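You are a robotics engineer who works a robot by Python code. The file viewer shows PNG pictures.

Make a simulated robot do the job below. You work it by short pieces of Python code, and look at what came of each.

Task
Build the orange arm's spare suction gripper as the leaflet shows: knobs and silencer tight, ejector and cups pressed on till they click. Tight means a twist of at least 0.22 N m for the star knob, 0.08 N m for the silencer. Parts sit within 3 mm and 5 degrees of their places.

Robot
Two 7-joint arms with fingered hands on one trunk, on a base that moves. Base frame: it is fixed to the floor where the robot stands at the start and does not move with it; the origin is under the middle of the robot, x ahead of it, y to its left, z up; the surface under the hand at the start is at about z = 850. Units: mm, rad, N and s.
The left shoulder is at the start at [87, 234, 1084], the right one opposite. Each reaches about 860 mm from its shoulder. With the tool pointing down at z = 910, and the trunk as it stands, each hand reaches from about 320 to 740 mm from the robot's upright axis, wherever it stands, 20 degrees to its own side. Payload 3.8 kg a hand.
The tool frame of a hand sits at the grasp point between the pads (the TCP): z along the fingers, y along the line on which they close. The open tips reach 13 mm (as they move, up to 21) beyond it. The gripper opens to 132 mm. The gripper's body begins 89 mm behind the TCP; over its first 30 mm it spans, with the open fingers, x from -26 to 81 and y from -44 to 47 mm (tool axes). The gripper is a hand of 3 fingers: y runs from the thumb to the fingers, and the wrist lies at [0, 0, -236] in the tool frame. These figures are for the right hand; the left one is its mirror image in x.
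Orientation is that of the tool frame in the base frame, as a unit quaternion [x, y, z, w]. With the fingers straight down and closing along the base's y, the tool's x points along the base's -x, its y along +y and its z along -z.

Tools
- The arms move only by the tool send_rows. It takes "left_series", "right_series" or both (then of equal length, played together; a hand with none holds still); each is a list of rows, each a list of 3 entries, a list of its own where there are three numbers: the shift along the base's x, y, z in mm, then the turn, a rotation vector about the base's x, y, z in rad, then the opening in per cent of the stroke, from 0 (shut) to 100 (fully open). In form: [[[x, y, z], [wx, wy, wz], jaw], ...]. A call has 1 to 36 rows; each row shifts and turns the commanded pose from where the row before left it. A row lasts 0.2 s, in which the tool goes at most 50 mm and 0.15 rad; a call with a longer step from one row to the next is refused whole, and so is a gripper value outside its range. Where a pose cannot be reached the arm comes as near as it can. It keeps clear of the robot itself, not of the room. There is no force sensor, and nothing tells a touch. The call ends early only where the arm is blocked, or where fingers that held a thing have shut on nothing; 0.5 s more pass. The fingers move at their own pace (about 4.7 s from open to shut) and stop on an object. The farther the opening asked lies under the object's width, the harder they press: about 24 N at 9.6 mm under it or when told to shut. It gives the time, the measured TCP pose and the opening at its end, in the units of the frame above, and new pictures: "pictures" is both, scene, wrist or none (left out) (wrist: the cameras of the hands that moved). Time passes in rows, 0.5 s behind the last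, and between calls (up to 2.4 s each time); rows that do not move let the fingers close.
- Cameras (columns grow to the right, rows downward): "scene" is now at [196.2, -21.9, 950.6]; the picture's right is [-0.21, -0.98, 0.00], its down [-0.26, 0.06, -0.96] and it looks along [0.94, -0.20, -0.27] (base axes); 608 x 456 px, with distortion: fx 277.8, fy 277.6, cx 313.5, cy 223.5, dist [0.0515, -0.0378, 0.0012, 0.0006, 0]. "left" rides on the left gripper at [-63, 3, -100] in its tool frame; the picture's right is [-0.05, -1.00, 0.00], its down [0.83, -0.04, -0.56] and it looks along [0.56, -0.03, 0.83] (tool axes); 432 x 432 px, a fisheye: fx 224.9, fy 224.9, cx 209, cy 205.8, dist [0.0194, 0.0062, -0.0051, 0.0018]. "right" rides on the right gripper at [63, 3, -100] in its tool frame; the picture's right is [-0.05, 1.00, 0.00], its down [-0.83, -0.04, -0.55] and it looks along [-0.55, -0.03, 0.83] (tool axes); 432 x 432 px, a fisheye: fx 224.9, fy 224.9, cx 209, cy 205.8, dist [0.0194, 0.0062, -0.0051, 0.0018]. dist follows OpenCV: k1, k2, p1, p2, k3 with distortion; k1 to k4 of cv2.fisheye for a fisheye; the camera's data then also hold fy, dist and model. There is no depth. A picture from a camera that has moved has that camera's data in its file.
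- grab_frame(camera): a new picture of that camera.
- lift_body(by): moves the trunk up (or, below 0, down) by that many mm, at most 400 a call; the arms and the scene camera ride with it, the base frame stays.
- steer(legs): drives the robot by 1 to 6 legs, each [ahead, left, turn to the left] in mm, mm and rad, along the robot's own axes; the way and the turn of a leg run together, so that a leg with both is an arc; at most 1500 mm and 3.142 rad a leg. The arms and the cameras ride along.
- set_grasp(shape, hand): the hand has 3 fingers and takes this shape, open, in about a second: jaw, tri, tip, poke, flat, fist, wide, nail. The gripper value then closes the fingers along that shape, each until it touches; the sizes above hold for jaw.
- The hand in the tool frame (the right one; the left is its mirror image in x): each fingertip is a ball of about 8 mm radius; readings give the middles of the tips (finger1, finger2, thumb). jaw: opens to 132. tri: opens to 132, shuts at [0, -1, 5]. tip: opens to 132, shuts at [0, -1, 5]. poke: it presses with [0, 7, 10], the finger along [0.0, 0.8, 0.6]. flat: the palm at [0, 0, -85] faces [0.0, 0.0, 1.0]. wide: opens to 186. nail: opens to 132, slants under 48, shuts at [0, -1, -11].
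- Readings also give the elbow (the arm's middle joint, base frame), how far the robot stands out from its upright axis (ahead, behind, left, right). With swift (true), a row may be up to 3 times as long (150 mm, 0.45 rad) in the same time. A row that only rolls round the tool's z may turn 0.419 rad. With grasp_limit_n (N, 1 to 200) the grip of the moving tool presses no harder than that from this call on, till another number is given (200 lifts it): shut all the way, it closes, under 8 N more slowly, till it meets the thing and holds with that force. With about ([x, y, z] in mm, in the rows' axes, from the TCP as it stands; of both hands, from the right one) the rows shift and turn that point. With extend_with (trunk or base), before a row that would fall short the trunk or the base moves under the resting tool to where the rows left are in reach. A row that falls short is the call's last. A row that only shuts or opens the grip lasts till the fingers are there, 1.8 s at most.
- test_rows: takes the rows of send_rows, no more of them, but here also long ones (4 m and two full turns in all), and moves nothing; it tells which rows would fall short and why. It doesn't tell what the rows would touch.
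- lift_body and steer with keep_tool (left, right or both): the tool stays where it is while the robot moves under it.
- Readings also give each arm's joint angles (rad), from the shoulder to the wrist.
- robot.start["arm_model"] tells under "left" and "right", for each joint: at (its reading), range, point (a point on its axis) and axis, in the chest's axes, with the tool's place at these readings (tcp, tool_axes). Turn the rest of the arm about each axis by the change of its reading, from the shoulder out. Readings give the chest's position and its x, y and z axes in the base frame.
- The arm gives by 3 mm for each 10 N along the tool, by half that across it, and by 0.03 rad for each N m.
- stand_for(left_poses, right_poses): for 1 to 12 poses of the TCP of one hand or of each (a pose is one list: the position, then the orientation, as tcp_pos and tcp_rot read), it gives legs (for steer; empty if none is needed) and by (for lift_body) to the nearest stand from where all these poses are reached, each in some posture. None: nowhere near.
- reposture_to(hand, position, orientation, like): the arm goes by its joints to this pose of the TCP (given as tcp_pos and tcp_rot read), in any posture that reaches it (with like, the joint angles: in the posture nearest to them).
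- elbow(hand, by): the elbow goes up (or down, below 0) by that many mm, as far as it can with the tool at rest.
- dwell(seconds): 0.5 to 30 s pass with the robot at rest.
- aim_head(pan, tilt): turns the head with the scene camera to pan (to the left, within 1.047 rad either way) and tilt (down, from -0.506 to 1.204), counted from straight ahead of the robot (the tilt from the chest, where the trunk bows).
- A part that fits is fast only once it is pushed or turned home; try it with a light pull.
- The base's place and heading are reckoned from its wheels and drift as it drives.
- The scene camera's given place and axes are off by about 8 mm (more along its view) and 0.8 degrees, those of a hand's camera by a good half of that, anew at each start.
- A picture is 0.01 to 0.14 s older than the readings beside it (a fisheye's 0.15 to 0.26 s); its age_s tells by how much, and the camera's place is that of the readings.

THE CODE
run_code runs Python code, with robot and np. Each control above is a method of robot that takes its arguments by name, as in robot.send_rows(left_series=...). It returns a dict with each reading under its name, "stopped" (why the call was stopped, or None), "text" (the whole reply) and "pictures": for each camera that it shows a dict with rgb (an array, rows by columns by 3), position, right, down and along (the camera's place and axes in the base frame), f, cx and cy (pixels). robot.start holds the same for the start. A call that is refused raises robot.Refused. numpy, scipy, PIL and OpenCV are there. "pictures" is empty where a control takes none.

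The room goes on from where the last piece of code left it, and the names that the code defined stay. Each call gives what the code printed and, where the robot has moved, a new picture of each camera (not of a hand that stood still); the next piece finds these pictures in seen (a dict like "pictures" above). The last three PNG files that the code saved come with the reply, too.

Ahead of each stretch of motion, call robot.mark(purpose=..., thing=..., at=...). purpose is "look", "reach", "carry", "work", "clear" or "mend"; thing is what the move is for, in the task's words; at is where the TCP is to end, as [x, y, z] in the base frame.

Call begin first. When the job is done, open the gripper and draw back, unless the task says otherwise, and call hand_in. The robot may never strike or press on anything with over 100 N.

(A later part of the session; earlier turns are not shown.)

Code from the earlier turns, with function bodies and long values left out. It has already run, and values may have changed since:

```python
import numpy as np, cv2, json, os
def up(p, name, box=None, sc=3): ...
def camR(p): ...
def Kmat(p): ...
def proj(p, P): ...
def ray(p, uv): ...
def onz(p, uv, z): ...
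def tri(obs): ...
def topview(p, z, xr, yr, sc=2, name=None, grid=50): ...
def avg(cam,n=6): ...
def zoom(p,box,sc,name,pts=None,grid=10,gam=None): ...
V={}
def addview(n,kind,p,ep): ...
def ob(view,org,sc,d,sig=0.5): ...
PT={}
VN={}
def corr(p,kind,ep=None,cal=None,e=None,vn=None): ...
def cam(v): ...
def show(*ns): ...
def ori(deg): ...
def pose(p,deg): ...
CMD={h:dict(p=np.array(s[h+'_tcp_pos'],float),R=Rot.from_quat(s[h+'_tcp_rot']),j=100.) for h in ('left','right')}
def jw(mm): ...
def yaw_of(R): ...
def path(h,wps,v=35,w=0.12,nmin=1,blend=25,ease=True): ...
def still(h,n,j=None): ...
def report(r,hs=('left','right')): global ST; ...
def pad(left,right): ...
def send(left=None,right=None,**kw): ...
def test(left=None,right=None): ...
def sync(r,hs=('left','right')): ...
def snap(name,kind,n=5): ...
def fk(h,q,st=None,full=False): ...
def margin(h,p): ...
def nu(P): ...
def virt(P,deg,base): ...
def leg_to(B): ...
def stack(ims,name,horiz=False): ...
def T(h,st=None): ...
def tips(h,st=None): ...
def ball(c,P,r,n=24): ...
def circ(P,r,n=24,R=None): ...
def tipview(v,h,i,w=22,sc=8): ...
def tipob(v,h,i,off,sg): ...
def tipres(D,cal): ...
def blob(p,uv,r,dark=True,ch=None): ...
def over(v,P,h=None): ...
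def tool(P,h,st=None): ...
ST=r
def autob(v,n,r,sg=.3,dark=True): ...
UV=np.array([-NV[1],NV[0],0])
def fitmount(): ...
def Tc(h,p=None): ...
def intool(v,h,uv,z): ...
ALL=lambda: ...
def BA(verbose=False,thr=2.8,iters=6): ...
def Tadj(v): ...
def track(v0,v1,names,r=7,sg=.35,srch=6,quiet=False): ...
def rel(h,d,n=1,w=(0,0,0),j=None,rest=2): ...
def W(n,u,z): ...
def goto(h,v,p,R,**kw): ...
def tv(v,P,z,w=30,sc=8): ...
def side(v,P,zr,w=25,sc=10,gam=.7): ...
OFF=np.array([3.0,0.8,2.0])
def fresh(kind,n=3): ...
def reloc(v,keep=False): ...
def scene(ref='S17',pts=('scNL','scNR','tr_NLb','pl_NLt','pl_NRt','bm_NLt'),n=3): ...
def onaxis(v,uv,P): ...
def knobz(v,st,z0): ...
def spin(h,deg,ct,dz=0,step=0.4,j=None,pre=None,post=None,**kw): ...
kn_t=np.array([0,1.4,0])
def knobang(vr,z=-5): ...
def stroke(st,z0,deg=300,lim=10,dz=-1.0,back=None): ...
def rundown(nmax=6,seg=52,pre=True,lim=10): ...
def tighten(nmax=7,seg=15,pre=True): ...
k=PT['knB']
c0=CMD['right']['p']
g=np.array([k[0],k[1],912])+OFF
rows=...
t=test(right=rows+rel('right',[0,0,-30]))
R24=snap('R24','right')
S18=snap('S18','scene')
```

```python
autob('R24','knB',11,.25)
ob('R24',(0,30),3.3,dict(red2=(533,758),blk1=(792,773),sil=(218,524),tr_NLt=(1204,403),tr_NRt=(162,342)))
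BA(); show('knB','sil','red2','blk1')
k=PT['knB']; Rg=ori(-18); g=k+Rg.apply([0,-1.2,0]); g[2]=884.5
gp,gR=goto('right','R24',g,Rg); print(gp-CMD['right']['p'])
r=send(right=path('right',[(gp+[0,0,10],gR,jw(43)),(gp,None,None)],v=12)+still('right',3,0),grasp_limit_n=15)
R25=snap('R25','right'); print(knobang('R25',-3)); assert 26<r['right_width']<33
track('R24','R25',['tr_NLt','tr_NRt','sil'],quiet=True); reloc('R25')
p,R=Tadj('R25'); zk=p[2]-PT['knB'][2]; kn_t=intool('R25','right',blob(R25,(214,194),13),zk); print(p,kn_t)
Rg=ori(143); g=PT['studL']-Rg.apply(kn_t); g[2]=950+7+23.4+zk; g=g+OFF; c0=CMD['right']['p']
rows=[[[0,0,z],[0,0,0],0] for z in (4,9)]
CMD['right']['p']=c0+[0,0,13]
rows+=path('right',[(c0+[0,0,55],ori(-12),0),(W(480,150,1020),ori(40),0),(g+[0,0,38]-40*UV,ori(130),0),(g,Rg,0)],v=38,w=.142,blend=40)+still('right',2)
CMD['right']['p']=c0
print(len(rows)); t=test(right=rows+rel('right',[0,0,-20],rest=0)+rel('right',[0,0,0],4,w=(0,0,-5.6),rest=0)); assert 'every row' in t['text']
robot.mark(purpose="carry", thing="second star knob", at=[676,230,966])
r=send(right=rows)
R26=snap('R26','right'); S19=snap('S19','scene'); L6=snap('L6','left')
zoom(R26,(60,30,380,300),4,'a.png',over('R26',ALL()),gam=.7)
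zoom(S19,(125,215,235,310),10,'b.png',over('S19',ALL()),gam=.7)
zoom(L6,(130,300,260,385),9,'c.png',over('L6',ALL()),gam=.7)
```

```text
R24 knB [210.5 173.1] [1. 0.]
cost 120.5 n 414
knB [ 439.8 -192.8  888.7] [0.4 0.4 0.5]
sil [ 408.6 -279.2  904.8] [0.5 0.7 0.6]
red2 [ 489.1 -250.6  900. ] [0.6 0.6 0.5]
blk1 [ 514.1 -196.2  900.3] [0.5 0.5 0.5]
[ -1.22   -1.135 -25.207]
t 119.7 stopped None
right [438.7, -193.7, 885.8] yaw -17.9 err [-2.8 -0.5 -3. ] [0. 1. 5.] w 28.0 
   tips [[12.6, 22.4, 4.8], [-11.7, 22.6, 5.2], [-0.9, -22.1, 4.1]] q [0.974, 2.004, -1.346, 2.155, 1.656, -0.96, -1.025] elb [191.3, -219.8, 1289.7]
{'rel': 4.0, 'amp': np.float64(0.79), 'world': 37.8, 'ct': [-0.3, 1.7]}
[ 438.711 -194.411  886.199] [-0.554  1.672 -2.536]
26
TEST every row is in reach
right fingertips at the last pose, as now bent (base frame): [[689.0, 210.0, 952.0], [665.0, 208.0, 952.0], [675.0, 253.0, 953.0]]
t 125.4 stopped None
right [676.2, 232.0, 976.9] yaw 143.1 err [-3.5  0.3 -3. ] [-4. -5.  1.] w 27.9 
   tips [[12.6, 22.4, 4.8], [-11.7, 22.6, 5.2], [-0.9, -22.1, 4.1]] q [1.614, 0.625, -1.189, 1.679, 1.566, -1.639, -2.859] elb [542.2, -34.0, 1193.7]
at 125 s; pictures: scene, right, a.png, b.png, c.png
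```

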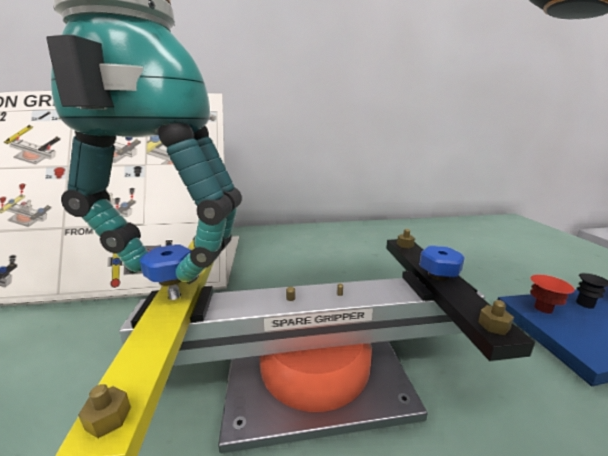

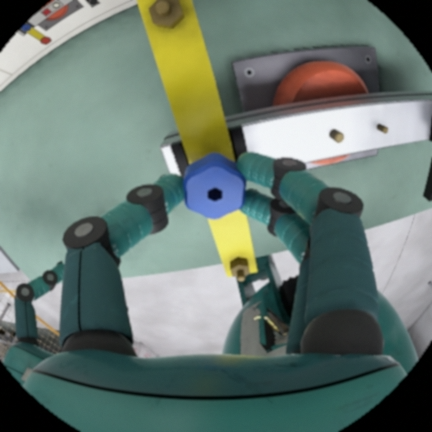

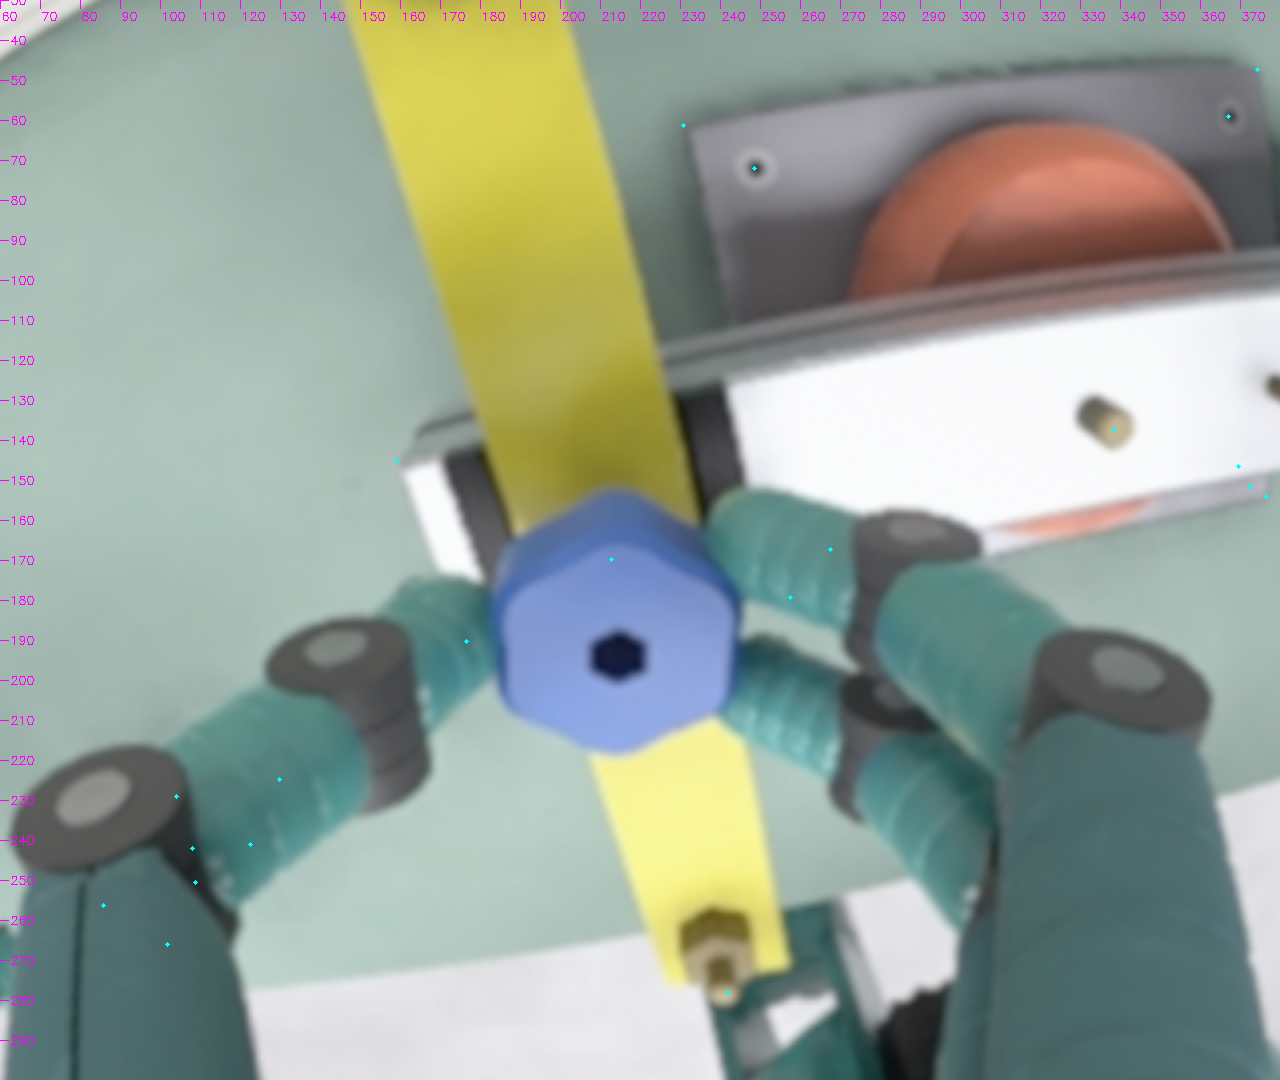

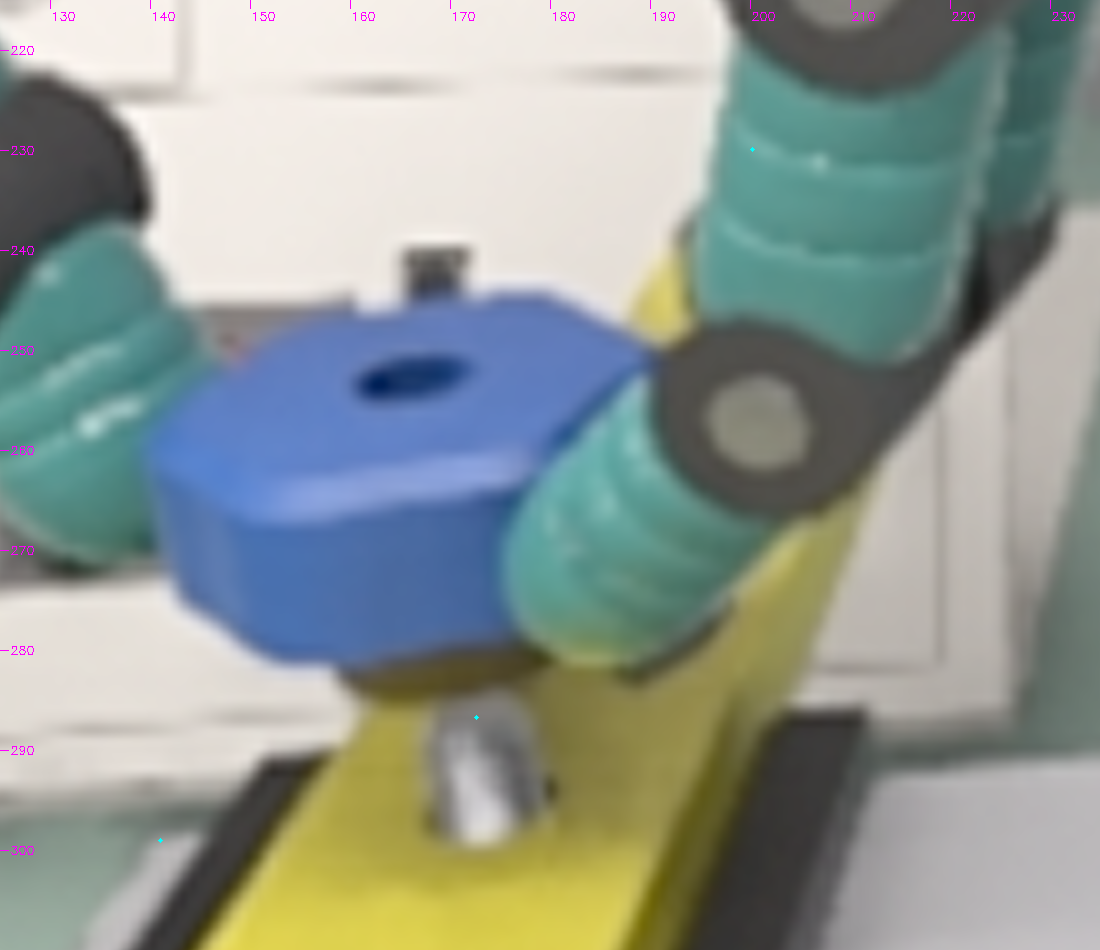

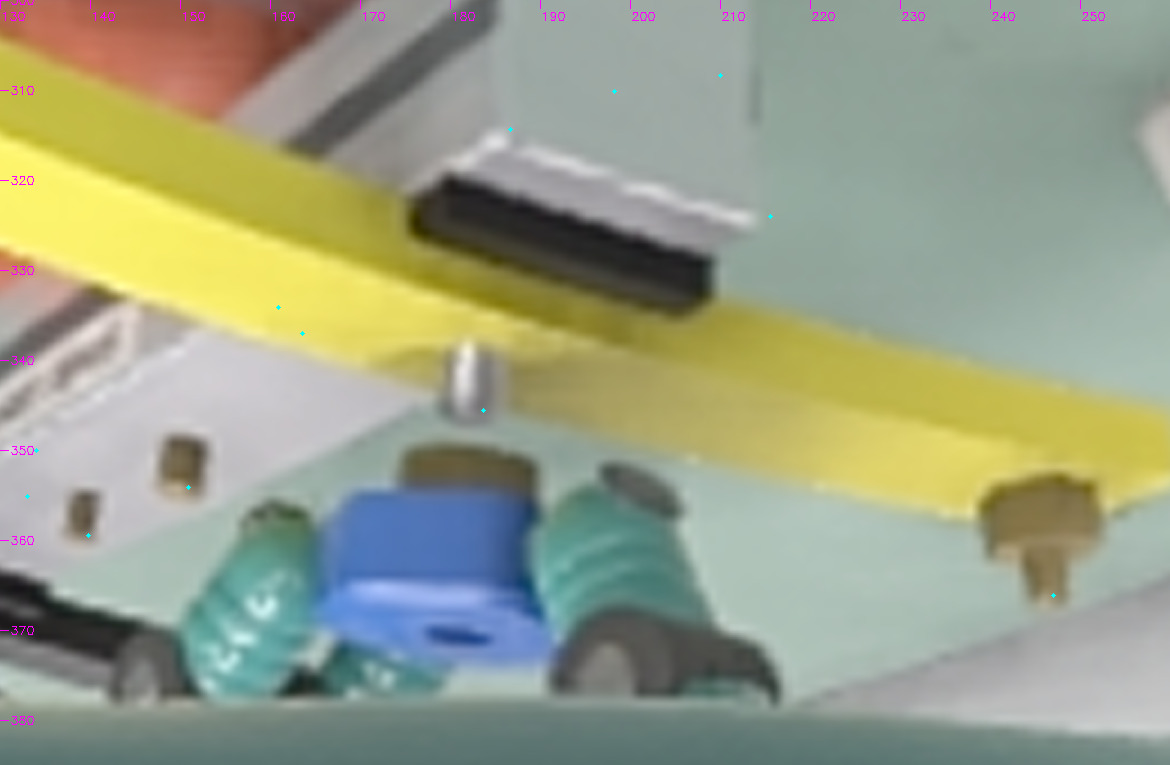

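```python
autob('R26','scFL',3.5,.25); autob('R26','scFR',2.8,.3)
ob('R26',(60,30),4,dict(pinL=(1115,429,.4),Yn=(723,993,.4),hk2=(618,656,.25)))
track('S17','S19',['scNL','scNR','pinL','pinR','tr_NLb'],quiet=True); track('S13','S19',['Yn'],quiet=True)
ob('S19',(125,215),10,dict(hk2=(412,379,.25)))
track('L5','L6',['scNL','ej_hole','ej_NRt','ej_FRt','pinL','pinR','Yf','studL'],r=5,quiet=True); ob('L6',(130,300),9,dict(hk2=(456,634,.3)))
BA(); d=PT['hk2']-PT['studL']; print(d); show('studL','Yn','Yf')
stack([side('S19',PT['studL'],(935,990),28,11),side('L6',PT['studL'],(935,990),28,11)],'b.png',True)
assert np.abs(d[:2]).max()<2.5
dz=969.7-PT['hk2'][2]
r=send(right=[[[-d[0],-d[1],-3],[0,0,0],0]]+rel('right',[0,0,dz+3-1.8],5,rest=0))
v1=scene(); print(knobz(v1,'studL',970)); vr=fresh('right'); print(knobang(vr,-3.5))
vl=fresh('left'); VN[vl]=VN['L6']
stack([side(v1,PT['studL'],(935,985),28,11),side(vl,PT['studL'],(935,985),28,11)],'a.png',True)
```

```text
R26 scFL [248.8  72.1] [0.3 0.2]
R26 scFR [367.6  59. ] [ 0.6 -0. ]
cost 130.9 n 435
L6 rms 0.37 [ 0.7 -0.2  0.1] [0.3 1.2 0.3] [('studL', [0.4, 1.3])]
[-0.472 -0.2   30.13 ]
studL [675.1 229.9 950.1] [0.3 0.3 0.4]
Yn [584.4 271.7 960. ] [0.4 0.3 0.5]
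Yf [766.2 188.1 960. ] [0.5 0.4 0.5]
t 126.8 stopped None
right [677.0, 231.6, 966.4] yaw 143.0 err [-3.2 -0.3 -1.1] [-4. -5.  0.] w 28.0 
   tips [[12.6, 22.4, 4.8], [-11.7, 22.6, 5.2], [-0.9, -22.1, 4.1]] q [1.609, 0.623, -1.215, 1.677, 1.559, -1.611, -2.859] elb [543.3, -35.7, 1191.5]
(969.64, -0.41)
{'rel': 1.8, 'amp': np.float64(0.78), 'world': 21.3, 'ct': [0.1, 1.6]}
at 127 s; pictures: scene, right, b.png, a.png
```

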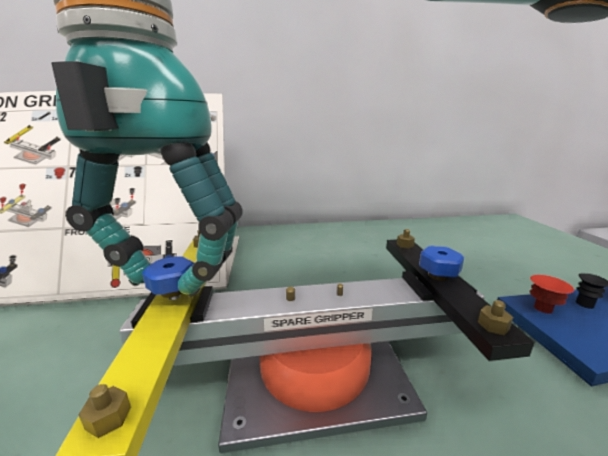

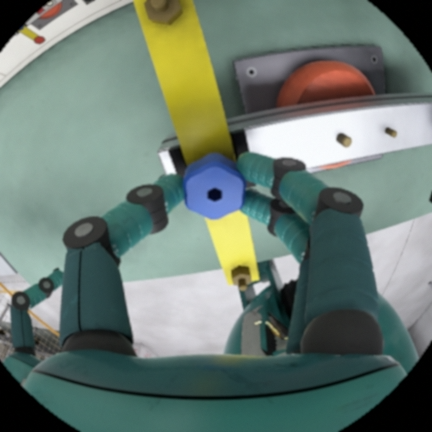

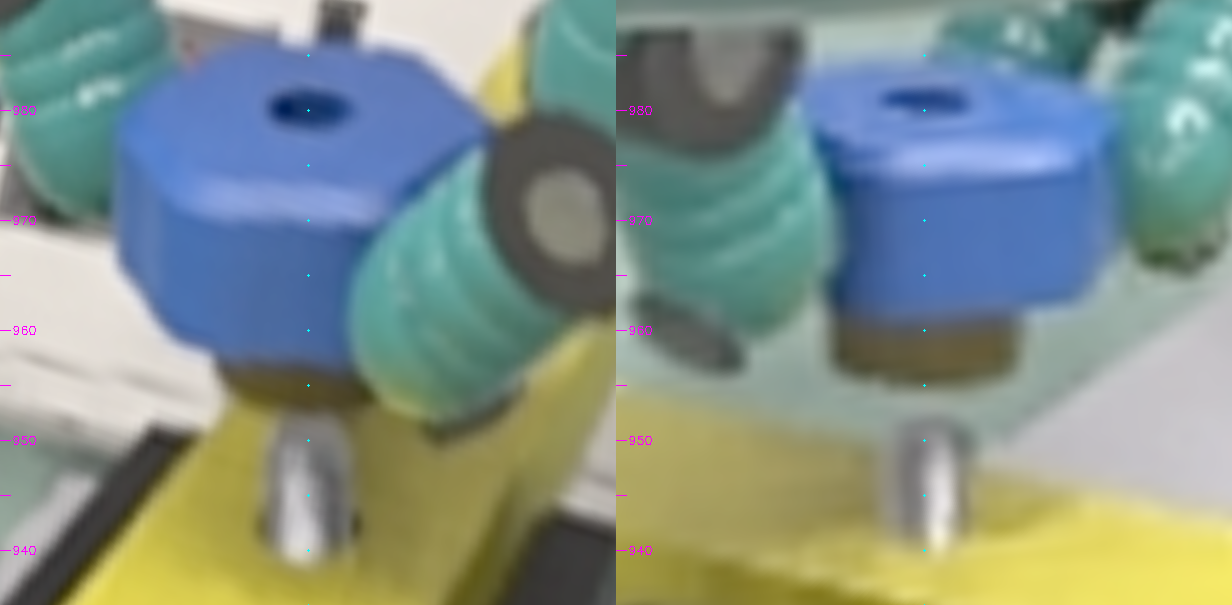

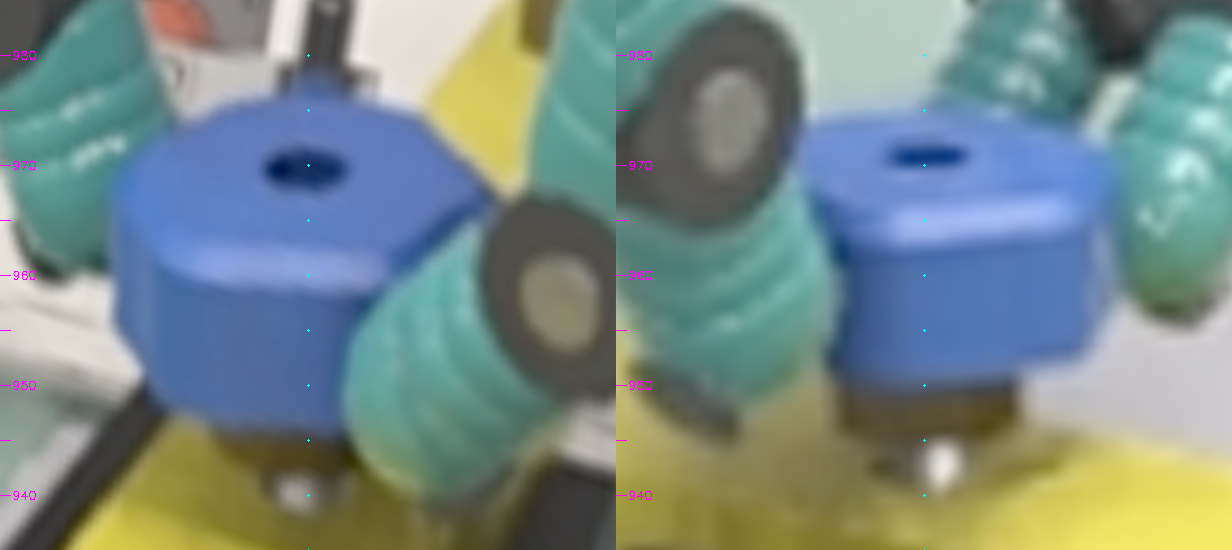

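```python
kn_t=np.array([-0.2,1.3,0])
robot.mark(purpose="work", thing="second star knob", at=[676,230,959])
z=969.64; ims=[]
for i in range(4):
    z1,im=stroke('studL',z-(.7 if i==0 else 0),dz=-0.3 if i==0 else -1.0); ims.append(im); done=z-z1<.7; z=z1
    if done: print('STOP',i); break
stack(ims[-2:],'a.png')
```

```text
t 130.9 stopped None
right [675.5, 232.2, 967.3] yaw -156.9 err [-3.4 -0.1  0.1] [ 7. -3.  1.] w 27.3 
   tips [[12.6, 22.4, 4.8], [-11.9, 22.2, 4.0], [0.1, -22.6, 4.7]] q [1.58, 0.62, -1.175, 1.686, 1.538, -1.635, 2.377] elb [540.1, -37.9, 1182.8]
 END {'rel': 2.2, 'amp': np.float64(0.72), 'world': 20.9, 'ct': [0.9, 0.7]}
t 135.1 stopped None
right [677.0, 229.0, 965.5] yaw 143.2 err [-3.2 -2.9 -1.7] [-5. -3.  3.] w 40.5 
   tips [[11.5, 29.3, 5.4], [-11.4, 28.1, 5.1], [-0.7, -30.8, 4.3]] q [1.599, 0.62, -1.204, 1.676, 1.55, -1.623, -2.864] elb [543.2, -34.8, 1188.4]
 FREE (968.6, -0.4) {'rel': -1.3, 'amp': np.float64(0.73), 'world': 24.5, 'ct': [-0.4, 0.9]}
t 140.0 stopped None
right [676.5, 232.5, 964.8] yaw -156.6 err [-2.4  0.2 -1.4] [ 5. -3.  7.] w 27.8 
   tips [[11.2, 21.7, 4.6], [-12.4, 22.9, 4.8], [-0.3, -23.1, 4.4]] q [1.573, 0.616, -1.175, 1.682, 1.532, -1.634, 2.37] elb [540.8, -36.8, 1178.8]
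 END {'rel': 0.5, 'amp': np.float64(0.72), 'world': 22.7, 'ct': [-0.8, 0.9]}
t 144.3 stopped None
right [676.4, 230.6, 963.6] yaw 143.5 err [-3.8 -1.3 -2.6] [-7. -2.  9.] w 40.8 
   tips [[11.4, 28.8, 4.8], [-12.1, 29.6, 4.2], [-0.1, -29.5, 4.2]] q [1.595, 0.618, -1.206, 1.674, 1.546, -1.62, -2.871] elb [542.8, -35.9, 1184.7]
 FREE (967.61, -0.25) {'rel': -3.3, 'amp': np.float64(0.73), 'world': 26.8, 'ct': [-0.9, 1.1]}
t 149.2 stopped None
right [676.4, 232.6, 961.5] yaw -156.8 err [-2.5  0.3 -3.7] [ 3. -5.  3.] w 27.0 
   tips [[12.1, 21.3, 5.2], [-11.3, 22.7, 5.6], [-0.6, -23.1, 4.0]] q [1.573, 0.613, -1.18, 1.682, 1.527, -1.635, 2.375] elb [541.0, -37.2, 1181.2]
 END {'rel': -0.9, 'amp': np.float64(0.74), 'world': 24.0, 'ct': [-0.9, 1.0]}
t 153.2 stopped None
right [676.8, 231.5, 961.9] yaw 143.6 err [-3.4 -0.4 -3.3] [-3. -1. 11.] w 40.6 
   tips [[11.9, 27.2, 5.4], [-11.6, 29.0, 4.8], [0.5, -29.6, 3.4]] q [1.599, 0.62, -1.211, 1.677, 1.55, -1.614, -2.871] elb [542.6, -33.5, 1187.6]
 FREE (966.51, -0.31) {'rel': -6.7, 'amp': np.float64(0.73), 'world': 30.2, 'ct': [-0.1, 0.7]}
t 158.1 stopped None
right [675.3, 231.0, 960.7] yaw -156.7 err [-3.6 -1.3 -3.5] [ 0. -2.  6.] w 26.9 
   tips [[12.8, 21.4, 4.8], [-12.2, 23.0, 4.6], [0.3, -22.7, 4.8]] q [1.573, 0.614, -1.18, 1.688, 1.525, -1.635, 2.375] elb [544.3, -35.5, 1176.4]
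 END {'rel': -3.1, 'amp': np.float64(0.7), 'world': 26.4, 'ct': [-0.3, 0.3]}
t 162.3 stopped None
right [678.6, 230.7, 961.9] yaw 143.5 err [-1.6 -1.2 -2.3] [-4. -1.  9.] w 41.7 
   tips [[12.5, 28.5, 4.4], [-11.7, 27.7, 4.7], [1.0, -29.9, 3.8]] q [1.602, 0.623, -1.222, 1.679, 1.553, -1.604, -2.873] elb [542.9, -34.8, 1188.3]
 FREE (965.54, -0.27) {'rel': -6.9, 'amp': np.float64(0.78), 'world': 30.4, 'ct': [-1.1, 0.8]}
at 162 s; pictures: scene, right, a.png
```

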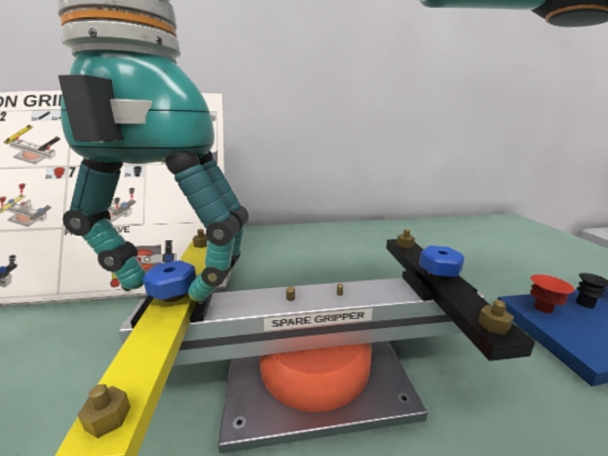

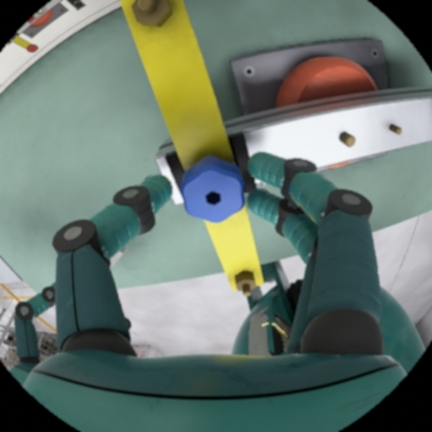

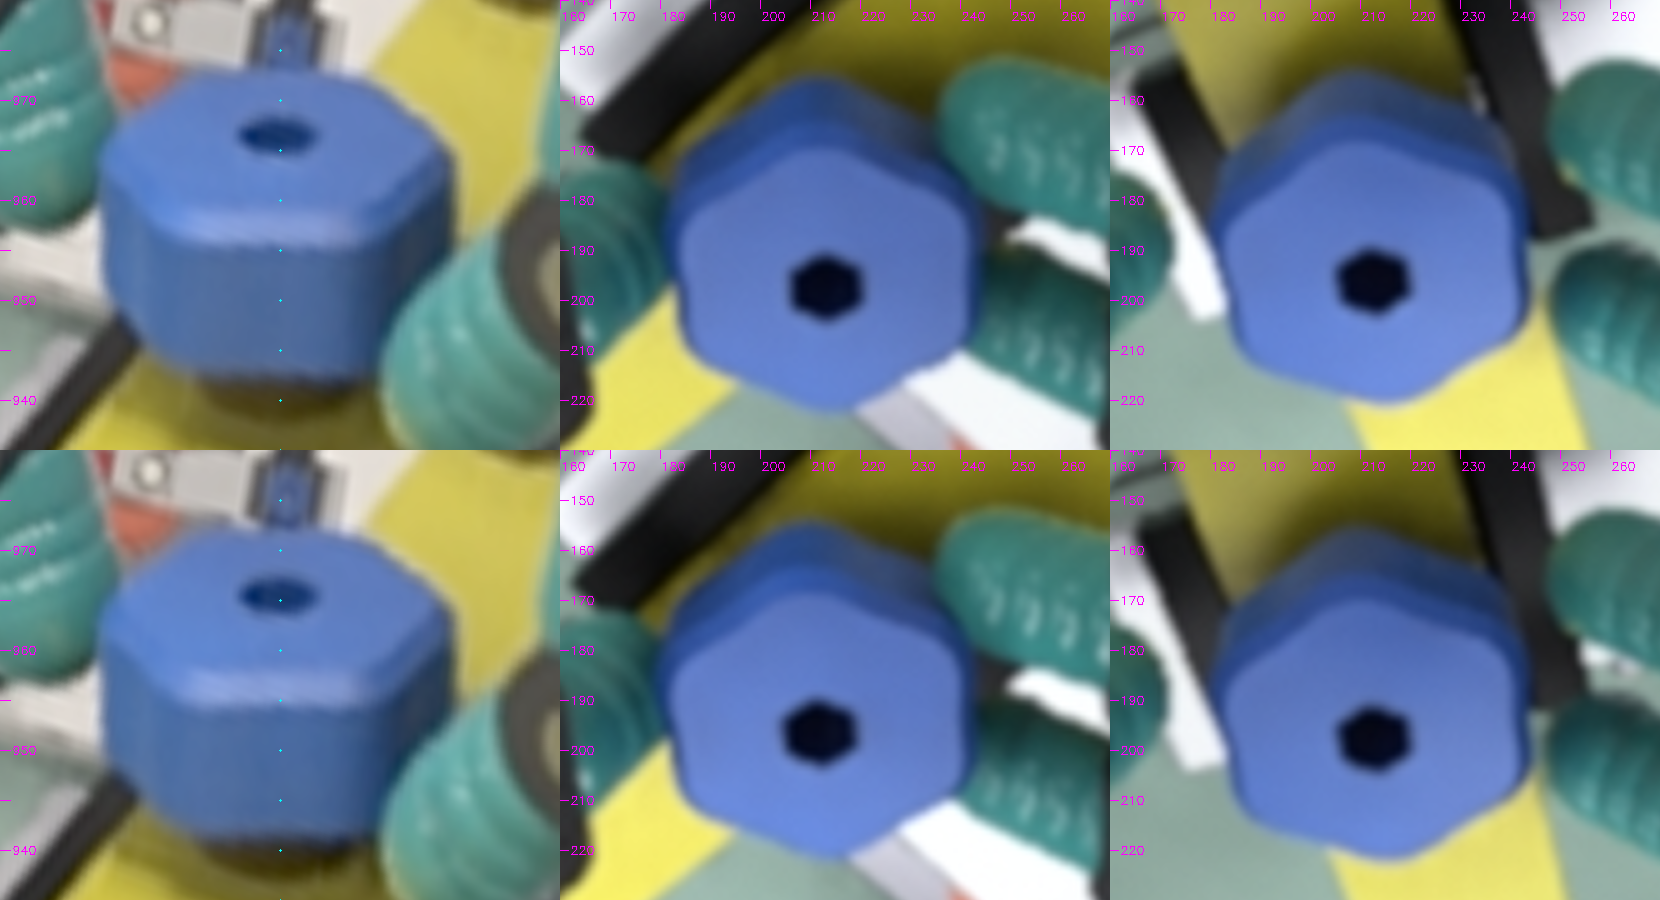

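```python
r=spin('right',-265,kn_t,dz=-0.6,step=.36,j=0,pre=still('right',2,0),grasp_limit_n=12)
a=knobang(fresh('right')); print(a)
def tighten(nmax=7,seg=15,pre=True,stop=21):
    ims=[]; a0=knobang(fresh('right'))['rel']
    for i in range(nmax):
        if ST['right_joint angles'][6]+np.radians(seg)>2.97: print('range end'); break
        r=spin('right',-seg,kn_t,step=.12,j=0,pre=still('right',3,0) if (i==0 and pre) else None,grasp_limit_n=200)
        va=fresh('right'); a=knobang(va); lag=(a0-a['rel']+20)%60-20
        e=(Tc('right',V[va][1])[1]*CMD['right']['R'].inv()).as_rotvec()[2]*1e3
        print(' T',i,a,'lag',round(lag,1),'yaw err cam',round(e)); ims.append(zoom(V[va][1],(150,140,290,230),3.5,None)); a0=a['rel']
        if lag>.75*seg or e>stop or r['stopped']: break
    stack(ims[-3:],'a.png',True)
tighten(4,17,False)
```

```text
t 166.8 stopped None
right [675.4, 230.7, 959.6] yaw -121.4 err [-2.9 -1.1 -4. ] [ 6.  1. 10.] w 29.3 
   tips [[11.3, 19.1, 4.3], [-11.9, 22.9, 4.9], [-0.2, -23.8, 4.3]] q [1.578, 0.621, -1.19, 1.688, 1.538, -1.62, 1.759] elb [540.5, -37.2, 1180.7]
{'rel': -6.0, 'amp': np.float64(0.84), 'world': 4.4, 'ct': [-0.7, -0.3]}
t 168.2 stopped None
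right [675.6, 230.8, 959.4] yaw -138.3 err [-3.  -1.3 -4.2] [ 4. -0. 13.] w 28.5 
   tips [[11.3, 19.1, 4.3], [-11.9, 21.3, 5.6], [-0.2, -23.1, 2.9]] q [1.573, 0.618, -1.183, 1.688, 1.529, -1.627, 2.054] elb [539.0, -38.2, 1179.2]
 T 0 {'rel': -6.6, 'amp': np.float64(0.72), 'world': 48.2, 'ct': [-1.0, -0.1]} lag 0.7 yaw err cam 11
t 169.9 stopped None
right [675.4, 231.5, 959.3] yaw -155.4 err [-3.5 -0.8 -4.3] [ 0. -2. 10.] w 28.2 
   tips [[11.3, 19.1, 4.3], [-11.9, 21.3, 5.6], [-0.2, -23.1, 2.9]] q [1.569, 0.613, -1.176, 1.684, 1.522, -1.639, 2.351] elb [541.1, -37.1, 1177.5]
 T 1 {'rel': -7.9, 'amp': np.float64(0.69), 'world': 32.5, 'ct': [-0.9, -0.0]} lag 1.3 yaw err cam 11
t 171.1 stopped None
right [675.8, 231.1, 959.5] yaw -172.1 err [-3.5 -1.2 -4.1] [ 0. -2. 16.] w 27.8 
   tips [[11.8, 19.6, 4.6], [-11.9, 21.3, 5.6], [-0.2, -23.1, 2.9]] q [1.562, 0.609, -1.168, 1.682, 1.517, -1.649, 2.641] elb [543.3, -35.9, 1173.7]
 T 2 {'rel': -9.8, 'amp': np.float64(0.72), 'world': 17.7, 'ct': [-0.7, -0.0]} lag 1.9 yaw err cam 16
t 172.1 stopped None
right [677.3, 231.4, 958.9] yaw 171.3 err [-2.4 -0.8 -4.7] [-4. -2. 22.] w 27.6 
   tips [[11.8, 19.6, 4.6], [-12.4, 22.9, 5.0], [0.4, -21.8, 3.3]] q [1.566, 0.606, -1.173, 1.677, 1.517, -1.648, 2.93] elb [542.9, -36.5, 1178.8]
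 T 3 {'rel': -15.7, 'amp': np.float64(0.71), 'world': 7.0, 'ct': [-1.2, 0.3]} lag 5.9 yaw err cam 23
at 172 s; pictures: scene, right, a.png
```

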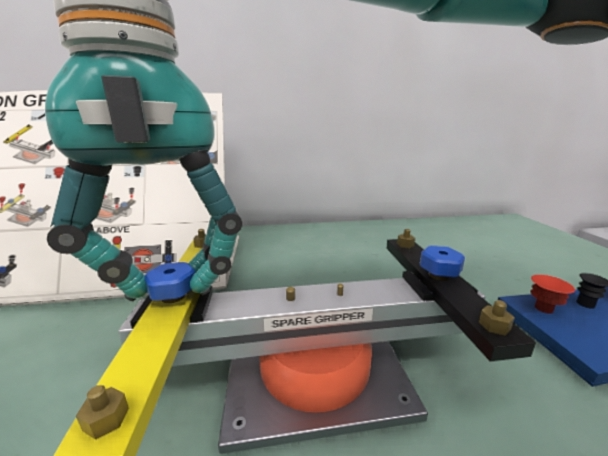

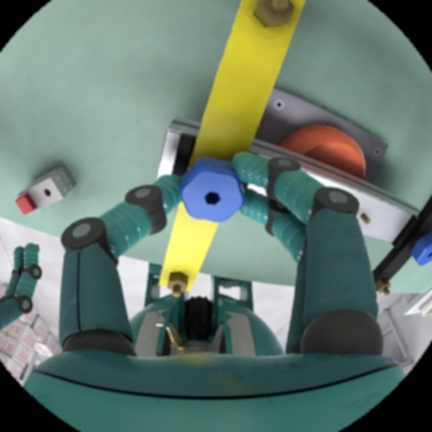

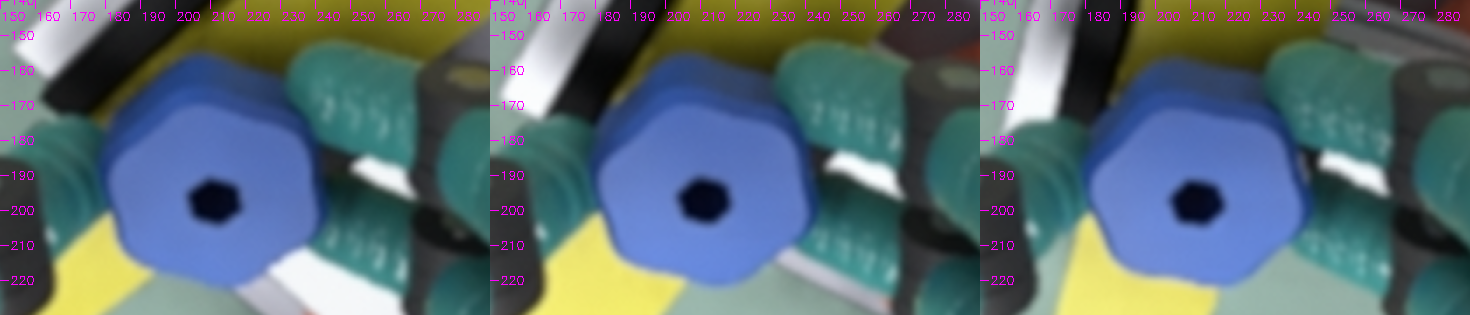

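```python
robot.mark(purpose="clear", thing="second star knob", at=[676,230,1010])
r=send(right=still('right',2,jw(42)))
va=fresh('right'); print(knobang(va),(Tc('right',V[va][1])[1]*CMD['right']['R'].inv()).as_rotvec()*1e3)
v1=scene(); print(knobz(v1,'studL',964.4))
```

```text
t 174.3 stopped None
right [675.8, 231.2, 960.7] yaw 170.4 err [-3.9 -1.  -2.9] [-2. -2.  6.] w 43.1 
   tips [[12.1, 28.9, 5.2], [-12.0, 28.5, 4.2], [-0.6, -29.3, 4.0]] q [1.564, 0.606, -1.171, 1.679, 1.517, -1.646, 2.946] elb [542.9, -36.5, 1178.8]
{'rel': -18.9, 'amp': np.float64(0.66), 'world': 9.2, 'ct': [0.5, 0.1]} [-1.719 -3.597  5.864]
(964.56, -0.24)
at 174 s; pictures: scene, right
```

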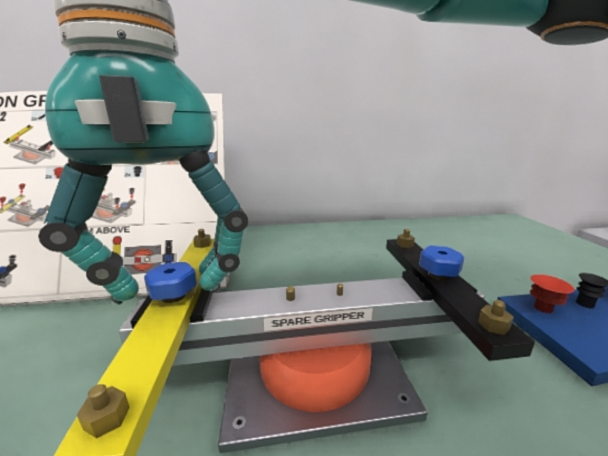

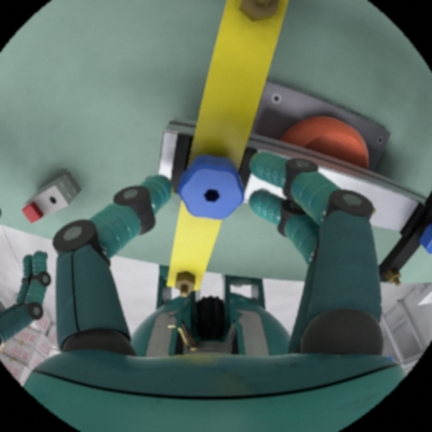

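```python
robot.mark(purpose="work", thing="second star knob", at=[676,230,960])
r=spin('right',82,kn_t,step=.41,j=jw(42))
r=spin('right',-28,kn_t,step=.14,j=0,pre=still('right',3,0),grasp_limit_n=200)
va=fresh('right'); a=knobang(va); e=(Tc('right',V[va][1])[1]*CMD['right']['R'].inv()).as_rotvec()[2]*1e3; print(a,e)
if e<25 and a['rel']>-19: tighten(1,12,False)
```

```text
t 175.7 stopped None
right [674.1, 230.0, 961.4] yaw -107.4 err [-4.  -1.6 -2.2] [-2. -1. 10.] w 43.1 
   tips [[12.1, 28.9, 5.2], [-12.0, 28.5, 4.2], [-0.6, -29.3, 4.0]] q [1.569, 0.618, -1.182, 1.688, 1.529, -1.634, 1.513] elb [543.0, -37.4, 1178.6]
t 178.7 stopped None
right [677.6, 232.3, 960.6] yaw -134.6 err [-0.9  0.2 -3. ] [ 5. -7. 25.] w 28.2 
   tips [[11.5, 18.3, 4.7], [-12.0, 20.6, 4.8], [-0.5, -22.6, 2.7]] q [1.578, 0.618, -1.187, 1.689, 1.527, -1.625, 1.991] elb [543.9, -35.6, 1178.3]
{'rel': -17.2, 'amp': np.float64(0.66), 'world': 2.6, 'ct': [-1.3, -0.5]} 23.442256428137796
t 179.4 stopped None
right [679.3, 234.1, 961.0] yaw -146.8 err [ 0.6  1.9 -2.6] [ 8. -6. 22.] w 27.7 
   tips [[11.9, 15.9, 3.6], [-12.4, 22.1, 4.8], [-0.2, -21.7, 2.6]] q [1.574, 0.613, -1.178, 1.682, 1.525, -1.63, 2.199] elb [545.0, -34.5, 1179.3]
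 T 0 {'rel': -26.6, 'amp': np.float64(0.71), 'world': 59.8, 'ct': [-3.2, -0.0]} lag 9.4 yaw err cam 21
at 179 s; pictures: scene, right, a.png
```

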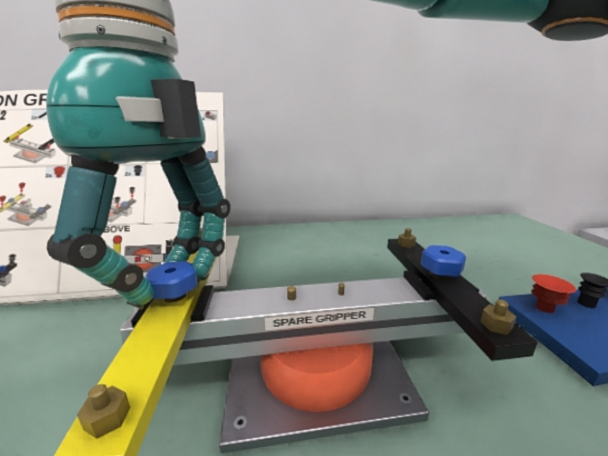

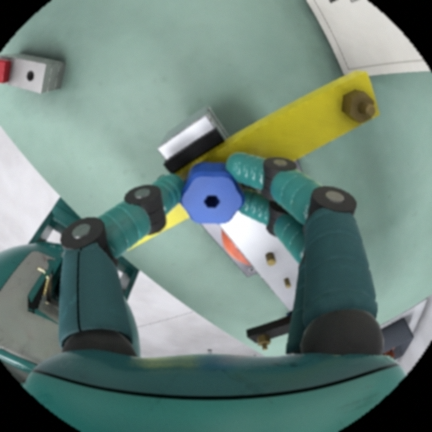

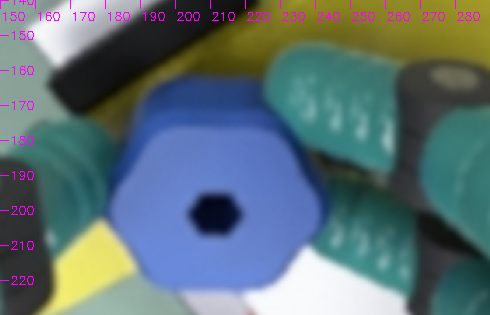

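```python
robot.mark(purpose="clear", thing="second star knob", at=[676,230,1010])
r=send(right=still('right',1,jw(45)))
L7=snap('L7','left'); track('L5','L7',['scNL','ej_hole','ej_NRt','ej_FRt','ej_NLt'],r=5); track('L4','L7',['bm_NLt','bm_FLt','pl_NLt'],r=4); BA()
EJ=np.mean([PT['ej_'+k] for k in ('NLt','NRt','FLt','FRt')],0); d=PT['ej_NLt']+PT['ej_FLt']-PT['ej_NRt']-PT['ej_FRt']; ea=np.degrees(np.arctan2(d[1],d[0]))
print(EJ,ea,np.linalg.norm(d)/2,np.linalg.norm(PT['ej_NRt']-PT['ej_FRt']),ori(ea).inv().apply(PT['ej_hole']-EJ))
Rg=ori(ea); g=EJ+Rg.apply([0,0.4,0]); g[2]=875
gp,gR=goto('left','L7',g,Rg); print(gp-CMD['left']['p'])
k=PT['sil']; c0=CMD['right']['p']; g=np.array([k[0],k[1],935])+OFF+ori(-25).apply([0,-2.5,0])
rr=path('right',[(c0+[0,0,50],ori(-138),None),(W(500,120,1015),ori(-65),jw(40)),(g+[5,10,45],ori(-30),None),(g,ori(-25),None)],v=42,w=.14,blend=35)+still('right',2,jw(40))
ll=still('left',9)+path('left',[(gp+[0,0,30],gR,None),(gp,None,None)],v=14)
print(len(rr),len(ll)); t=test(left=ll,right=rr+rel('right',[0,0,-45])); assert 'every row' in t['text']
robot.mark(purpose="reach", thing="ejector", at=[float(EJ[0]),float(EJ[1]),875])
r=send(left=ll,right=rr)
L8=snap('L8','left'); S20=snap('S20','scene'); R27=snap('R27','right')
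zoom(L8,(120,80,300,300),5.5,'a.png',over('L8',ALL(),'left'))
zoom(R27,(100,60,400,280),4,'b.png',over('R27',ALL(),'right'))
zoom(S20,(60,215,260,456),5,'c.png',over('S20',ALL()))
```

```text
t 180.7 stopped None
right [675.9, 232.6, 961.1] yaw -147.4 err [-2.8  0.4 -2.5] [ 2. -1. 11.] w 46.0 
   tips [[11.8, 32.2, 4.6], [-12.5, 30.1, 4.8], [0.4, -32.6, 4.0]] q [1.574, 0.616, -1.178, 1.686, 1.529, -1.637, 2.211] elb [544.9, -33.9, 1178.5]
  L7 scNL [ 0.25 -0.5 ] 0.92;  L7 ej_hole [-0.25 -0.25] 0.98;  L7 ej_NRt [-0.25 -0.25] 0.99;  L7 ej_FRt [-0.25 -0.25] 1.0;  L7 ej_NLt [-0.25 -0.25] 0.99;
  L7 bm_NLt [-0.25 -0.25] 0.79;  L7 bm_FLt [-0.75 -0.5 ] 0.88;  L7 pl_NLt [ 0.  -0.5] 0.99;
cost 131.8 n 442
L6 rms 0.37 [ 0.7 -0.2  0.1] [0.5 1.1 0.5] [('studL', [0.4, 1.3])]
[658.385 434.503 883.534] 98.24368183994554 71.81926936891 28.147879462694387 [18.846  0.215  0.011]
[ -1.516   1.034 -74.811]
20 16
TEST every row is in reach
left fingertips at the last pose, as now bent (base frame): [[625.0, 443.0, 870.0], [628.0, 419.0, 870.0], [691.0, 440.0, 871.0]]
right fingertips at the last pose, as now bent (base frame): [[410.0, -248.0, 884.0], [431.0, -259.0, 884.0], [394.0, -311.0, 885.0]]
t 184.8 stopped None
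left [656.1, 435.7, 875.5] yaw 98.0 err [-2.9 -0.8  0.3] [ 2. -1. -0.] w 47.3 
   tips [[-11.8, 32.1, 5.0], [12.3, 32.1, 5.3], [-0.7, -32.7, 3.6]] q [1.316, 1.093, -1.283, 2.089, -1.728, 1.414, 1.597] elb [598.2, 722.3, 1161.7]
right [404.2, -283.0, 936.4] yaw -24.5 err [-6.4 -2.3 -0.6] [7. 5. 9.] w 39.1 
   tips [[11.7, 27.5, 6.5], [-11.5, 28.5, 4.5], [-0.1, -29.2, 4.5]] q [0.935, 2.155, -1.33, 1.927, 1.944, -1.011, -1.368] elb [160.8, -203.2, 1322.5]
at 185 s; pictures: scene, right, left, a.png, b.png, c.png
```

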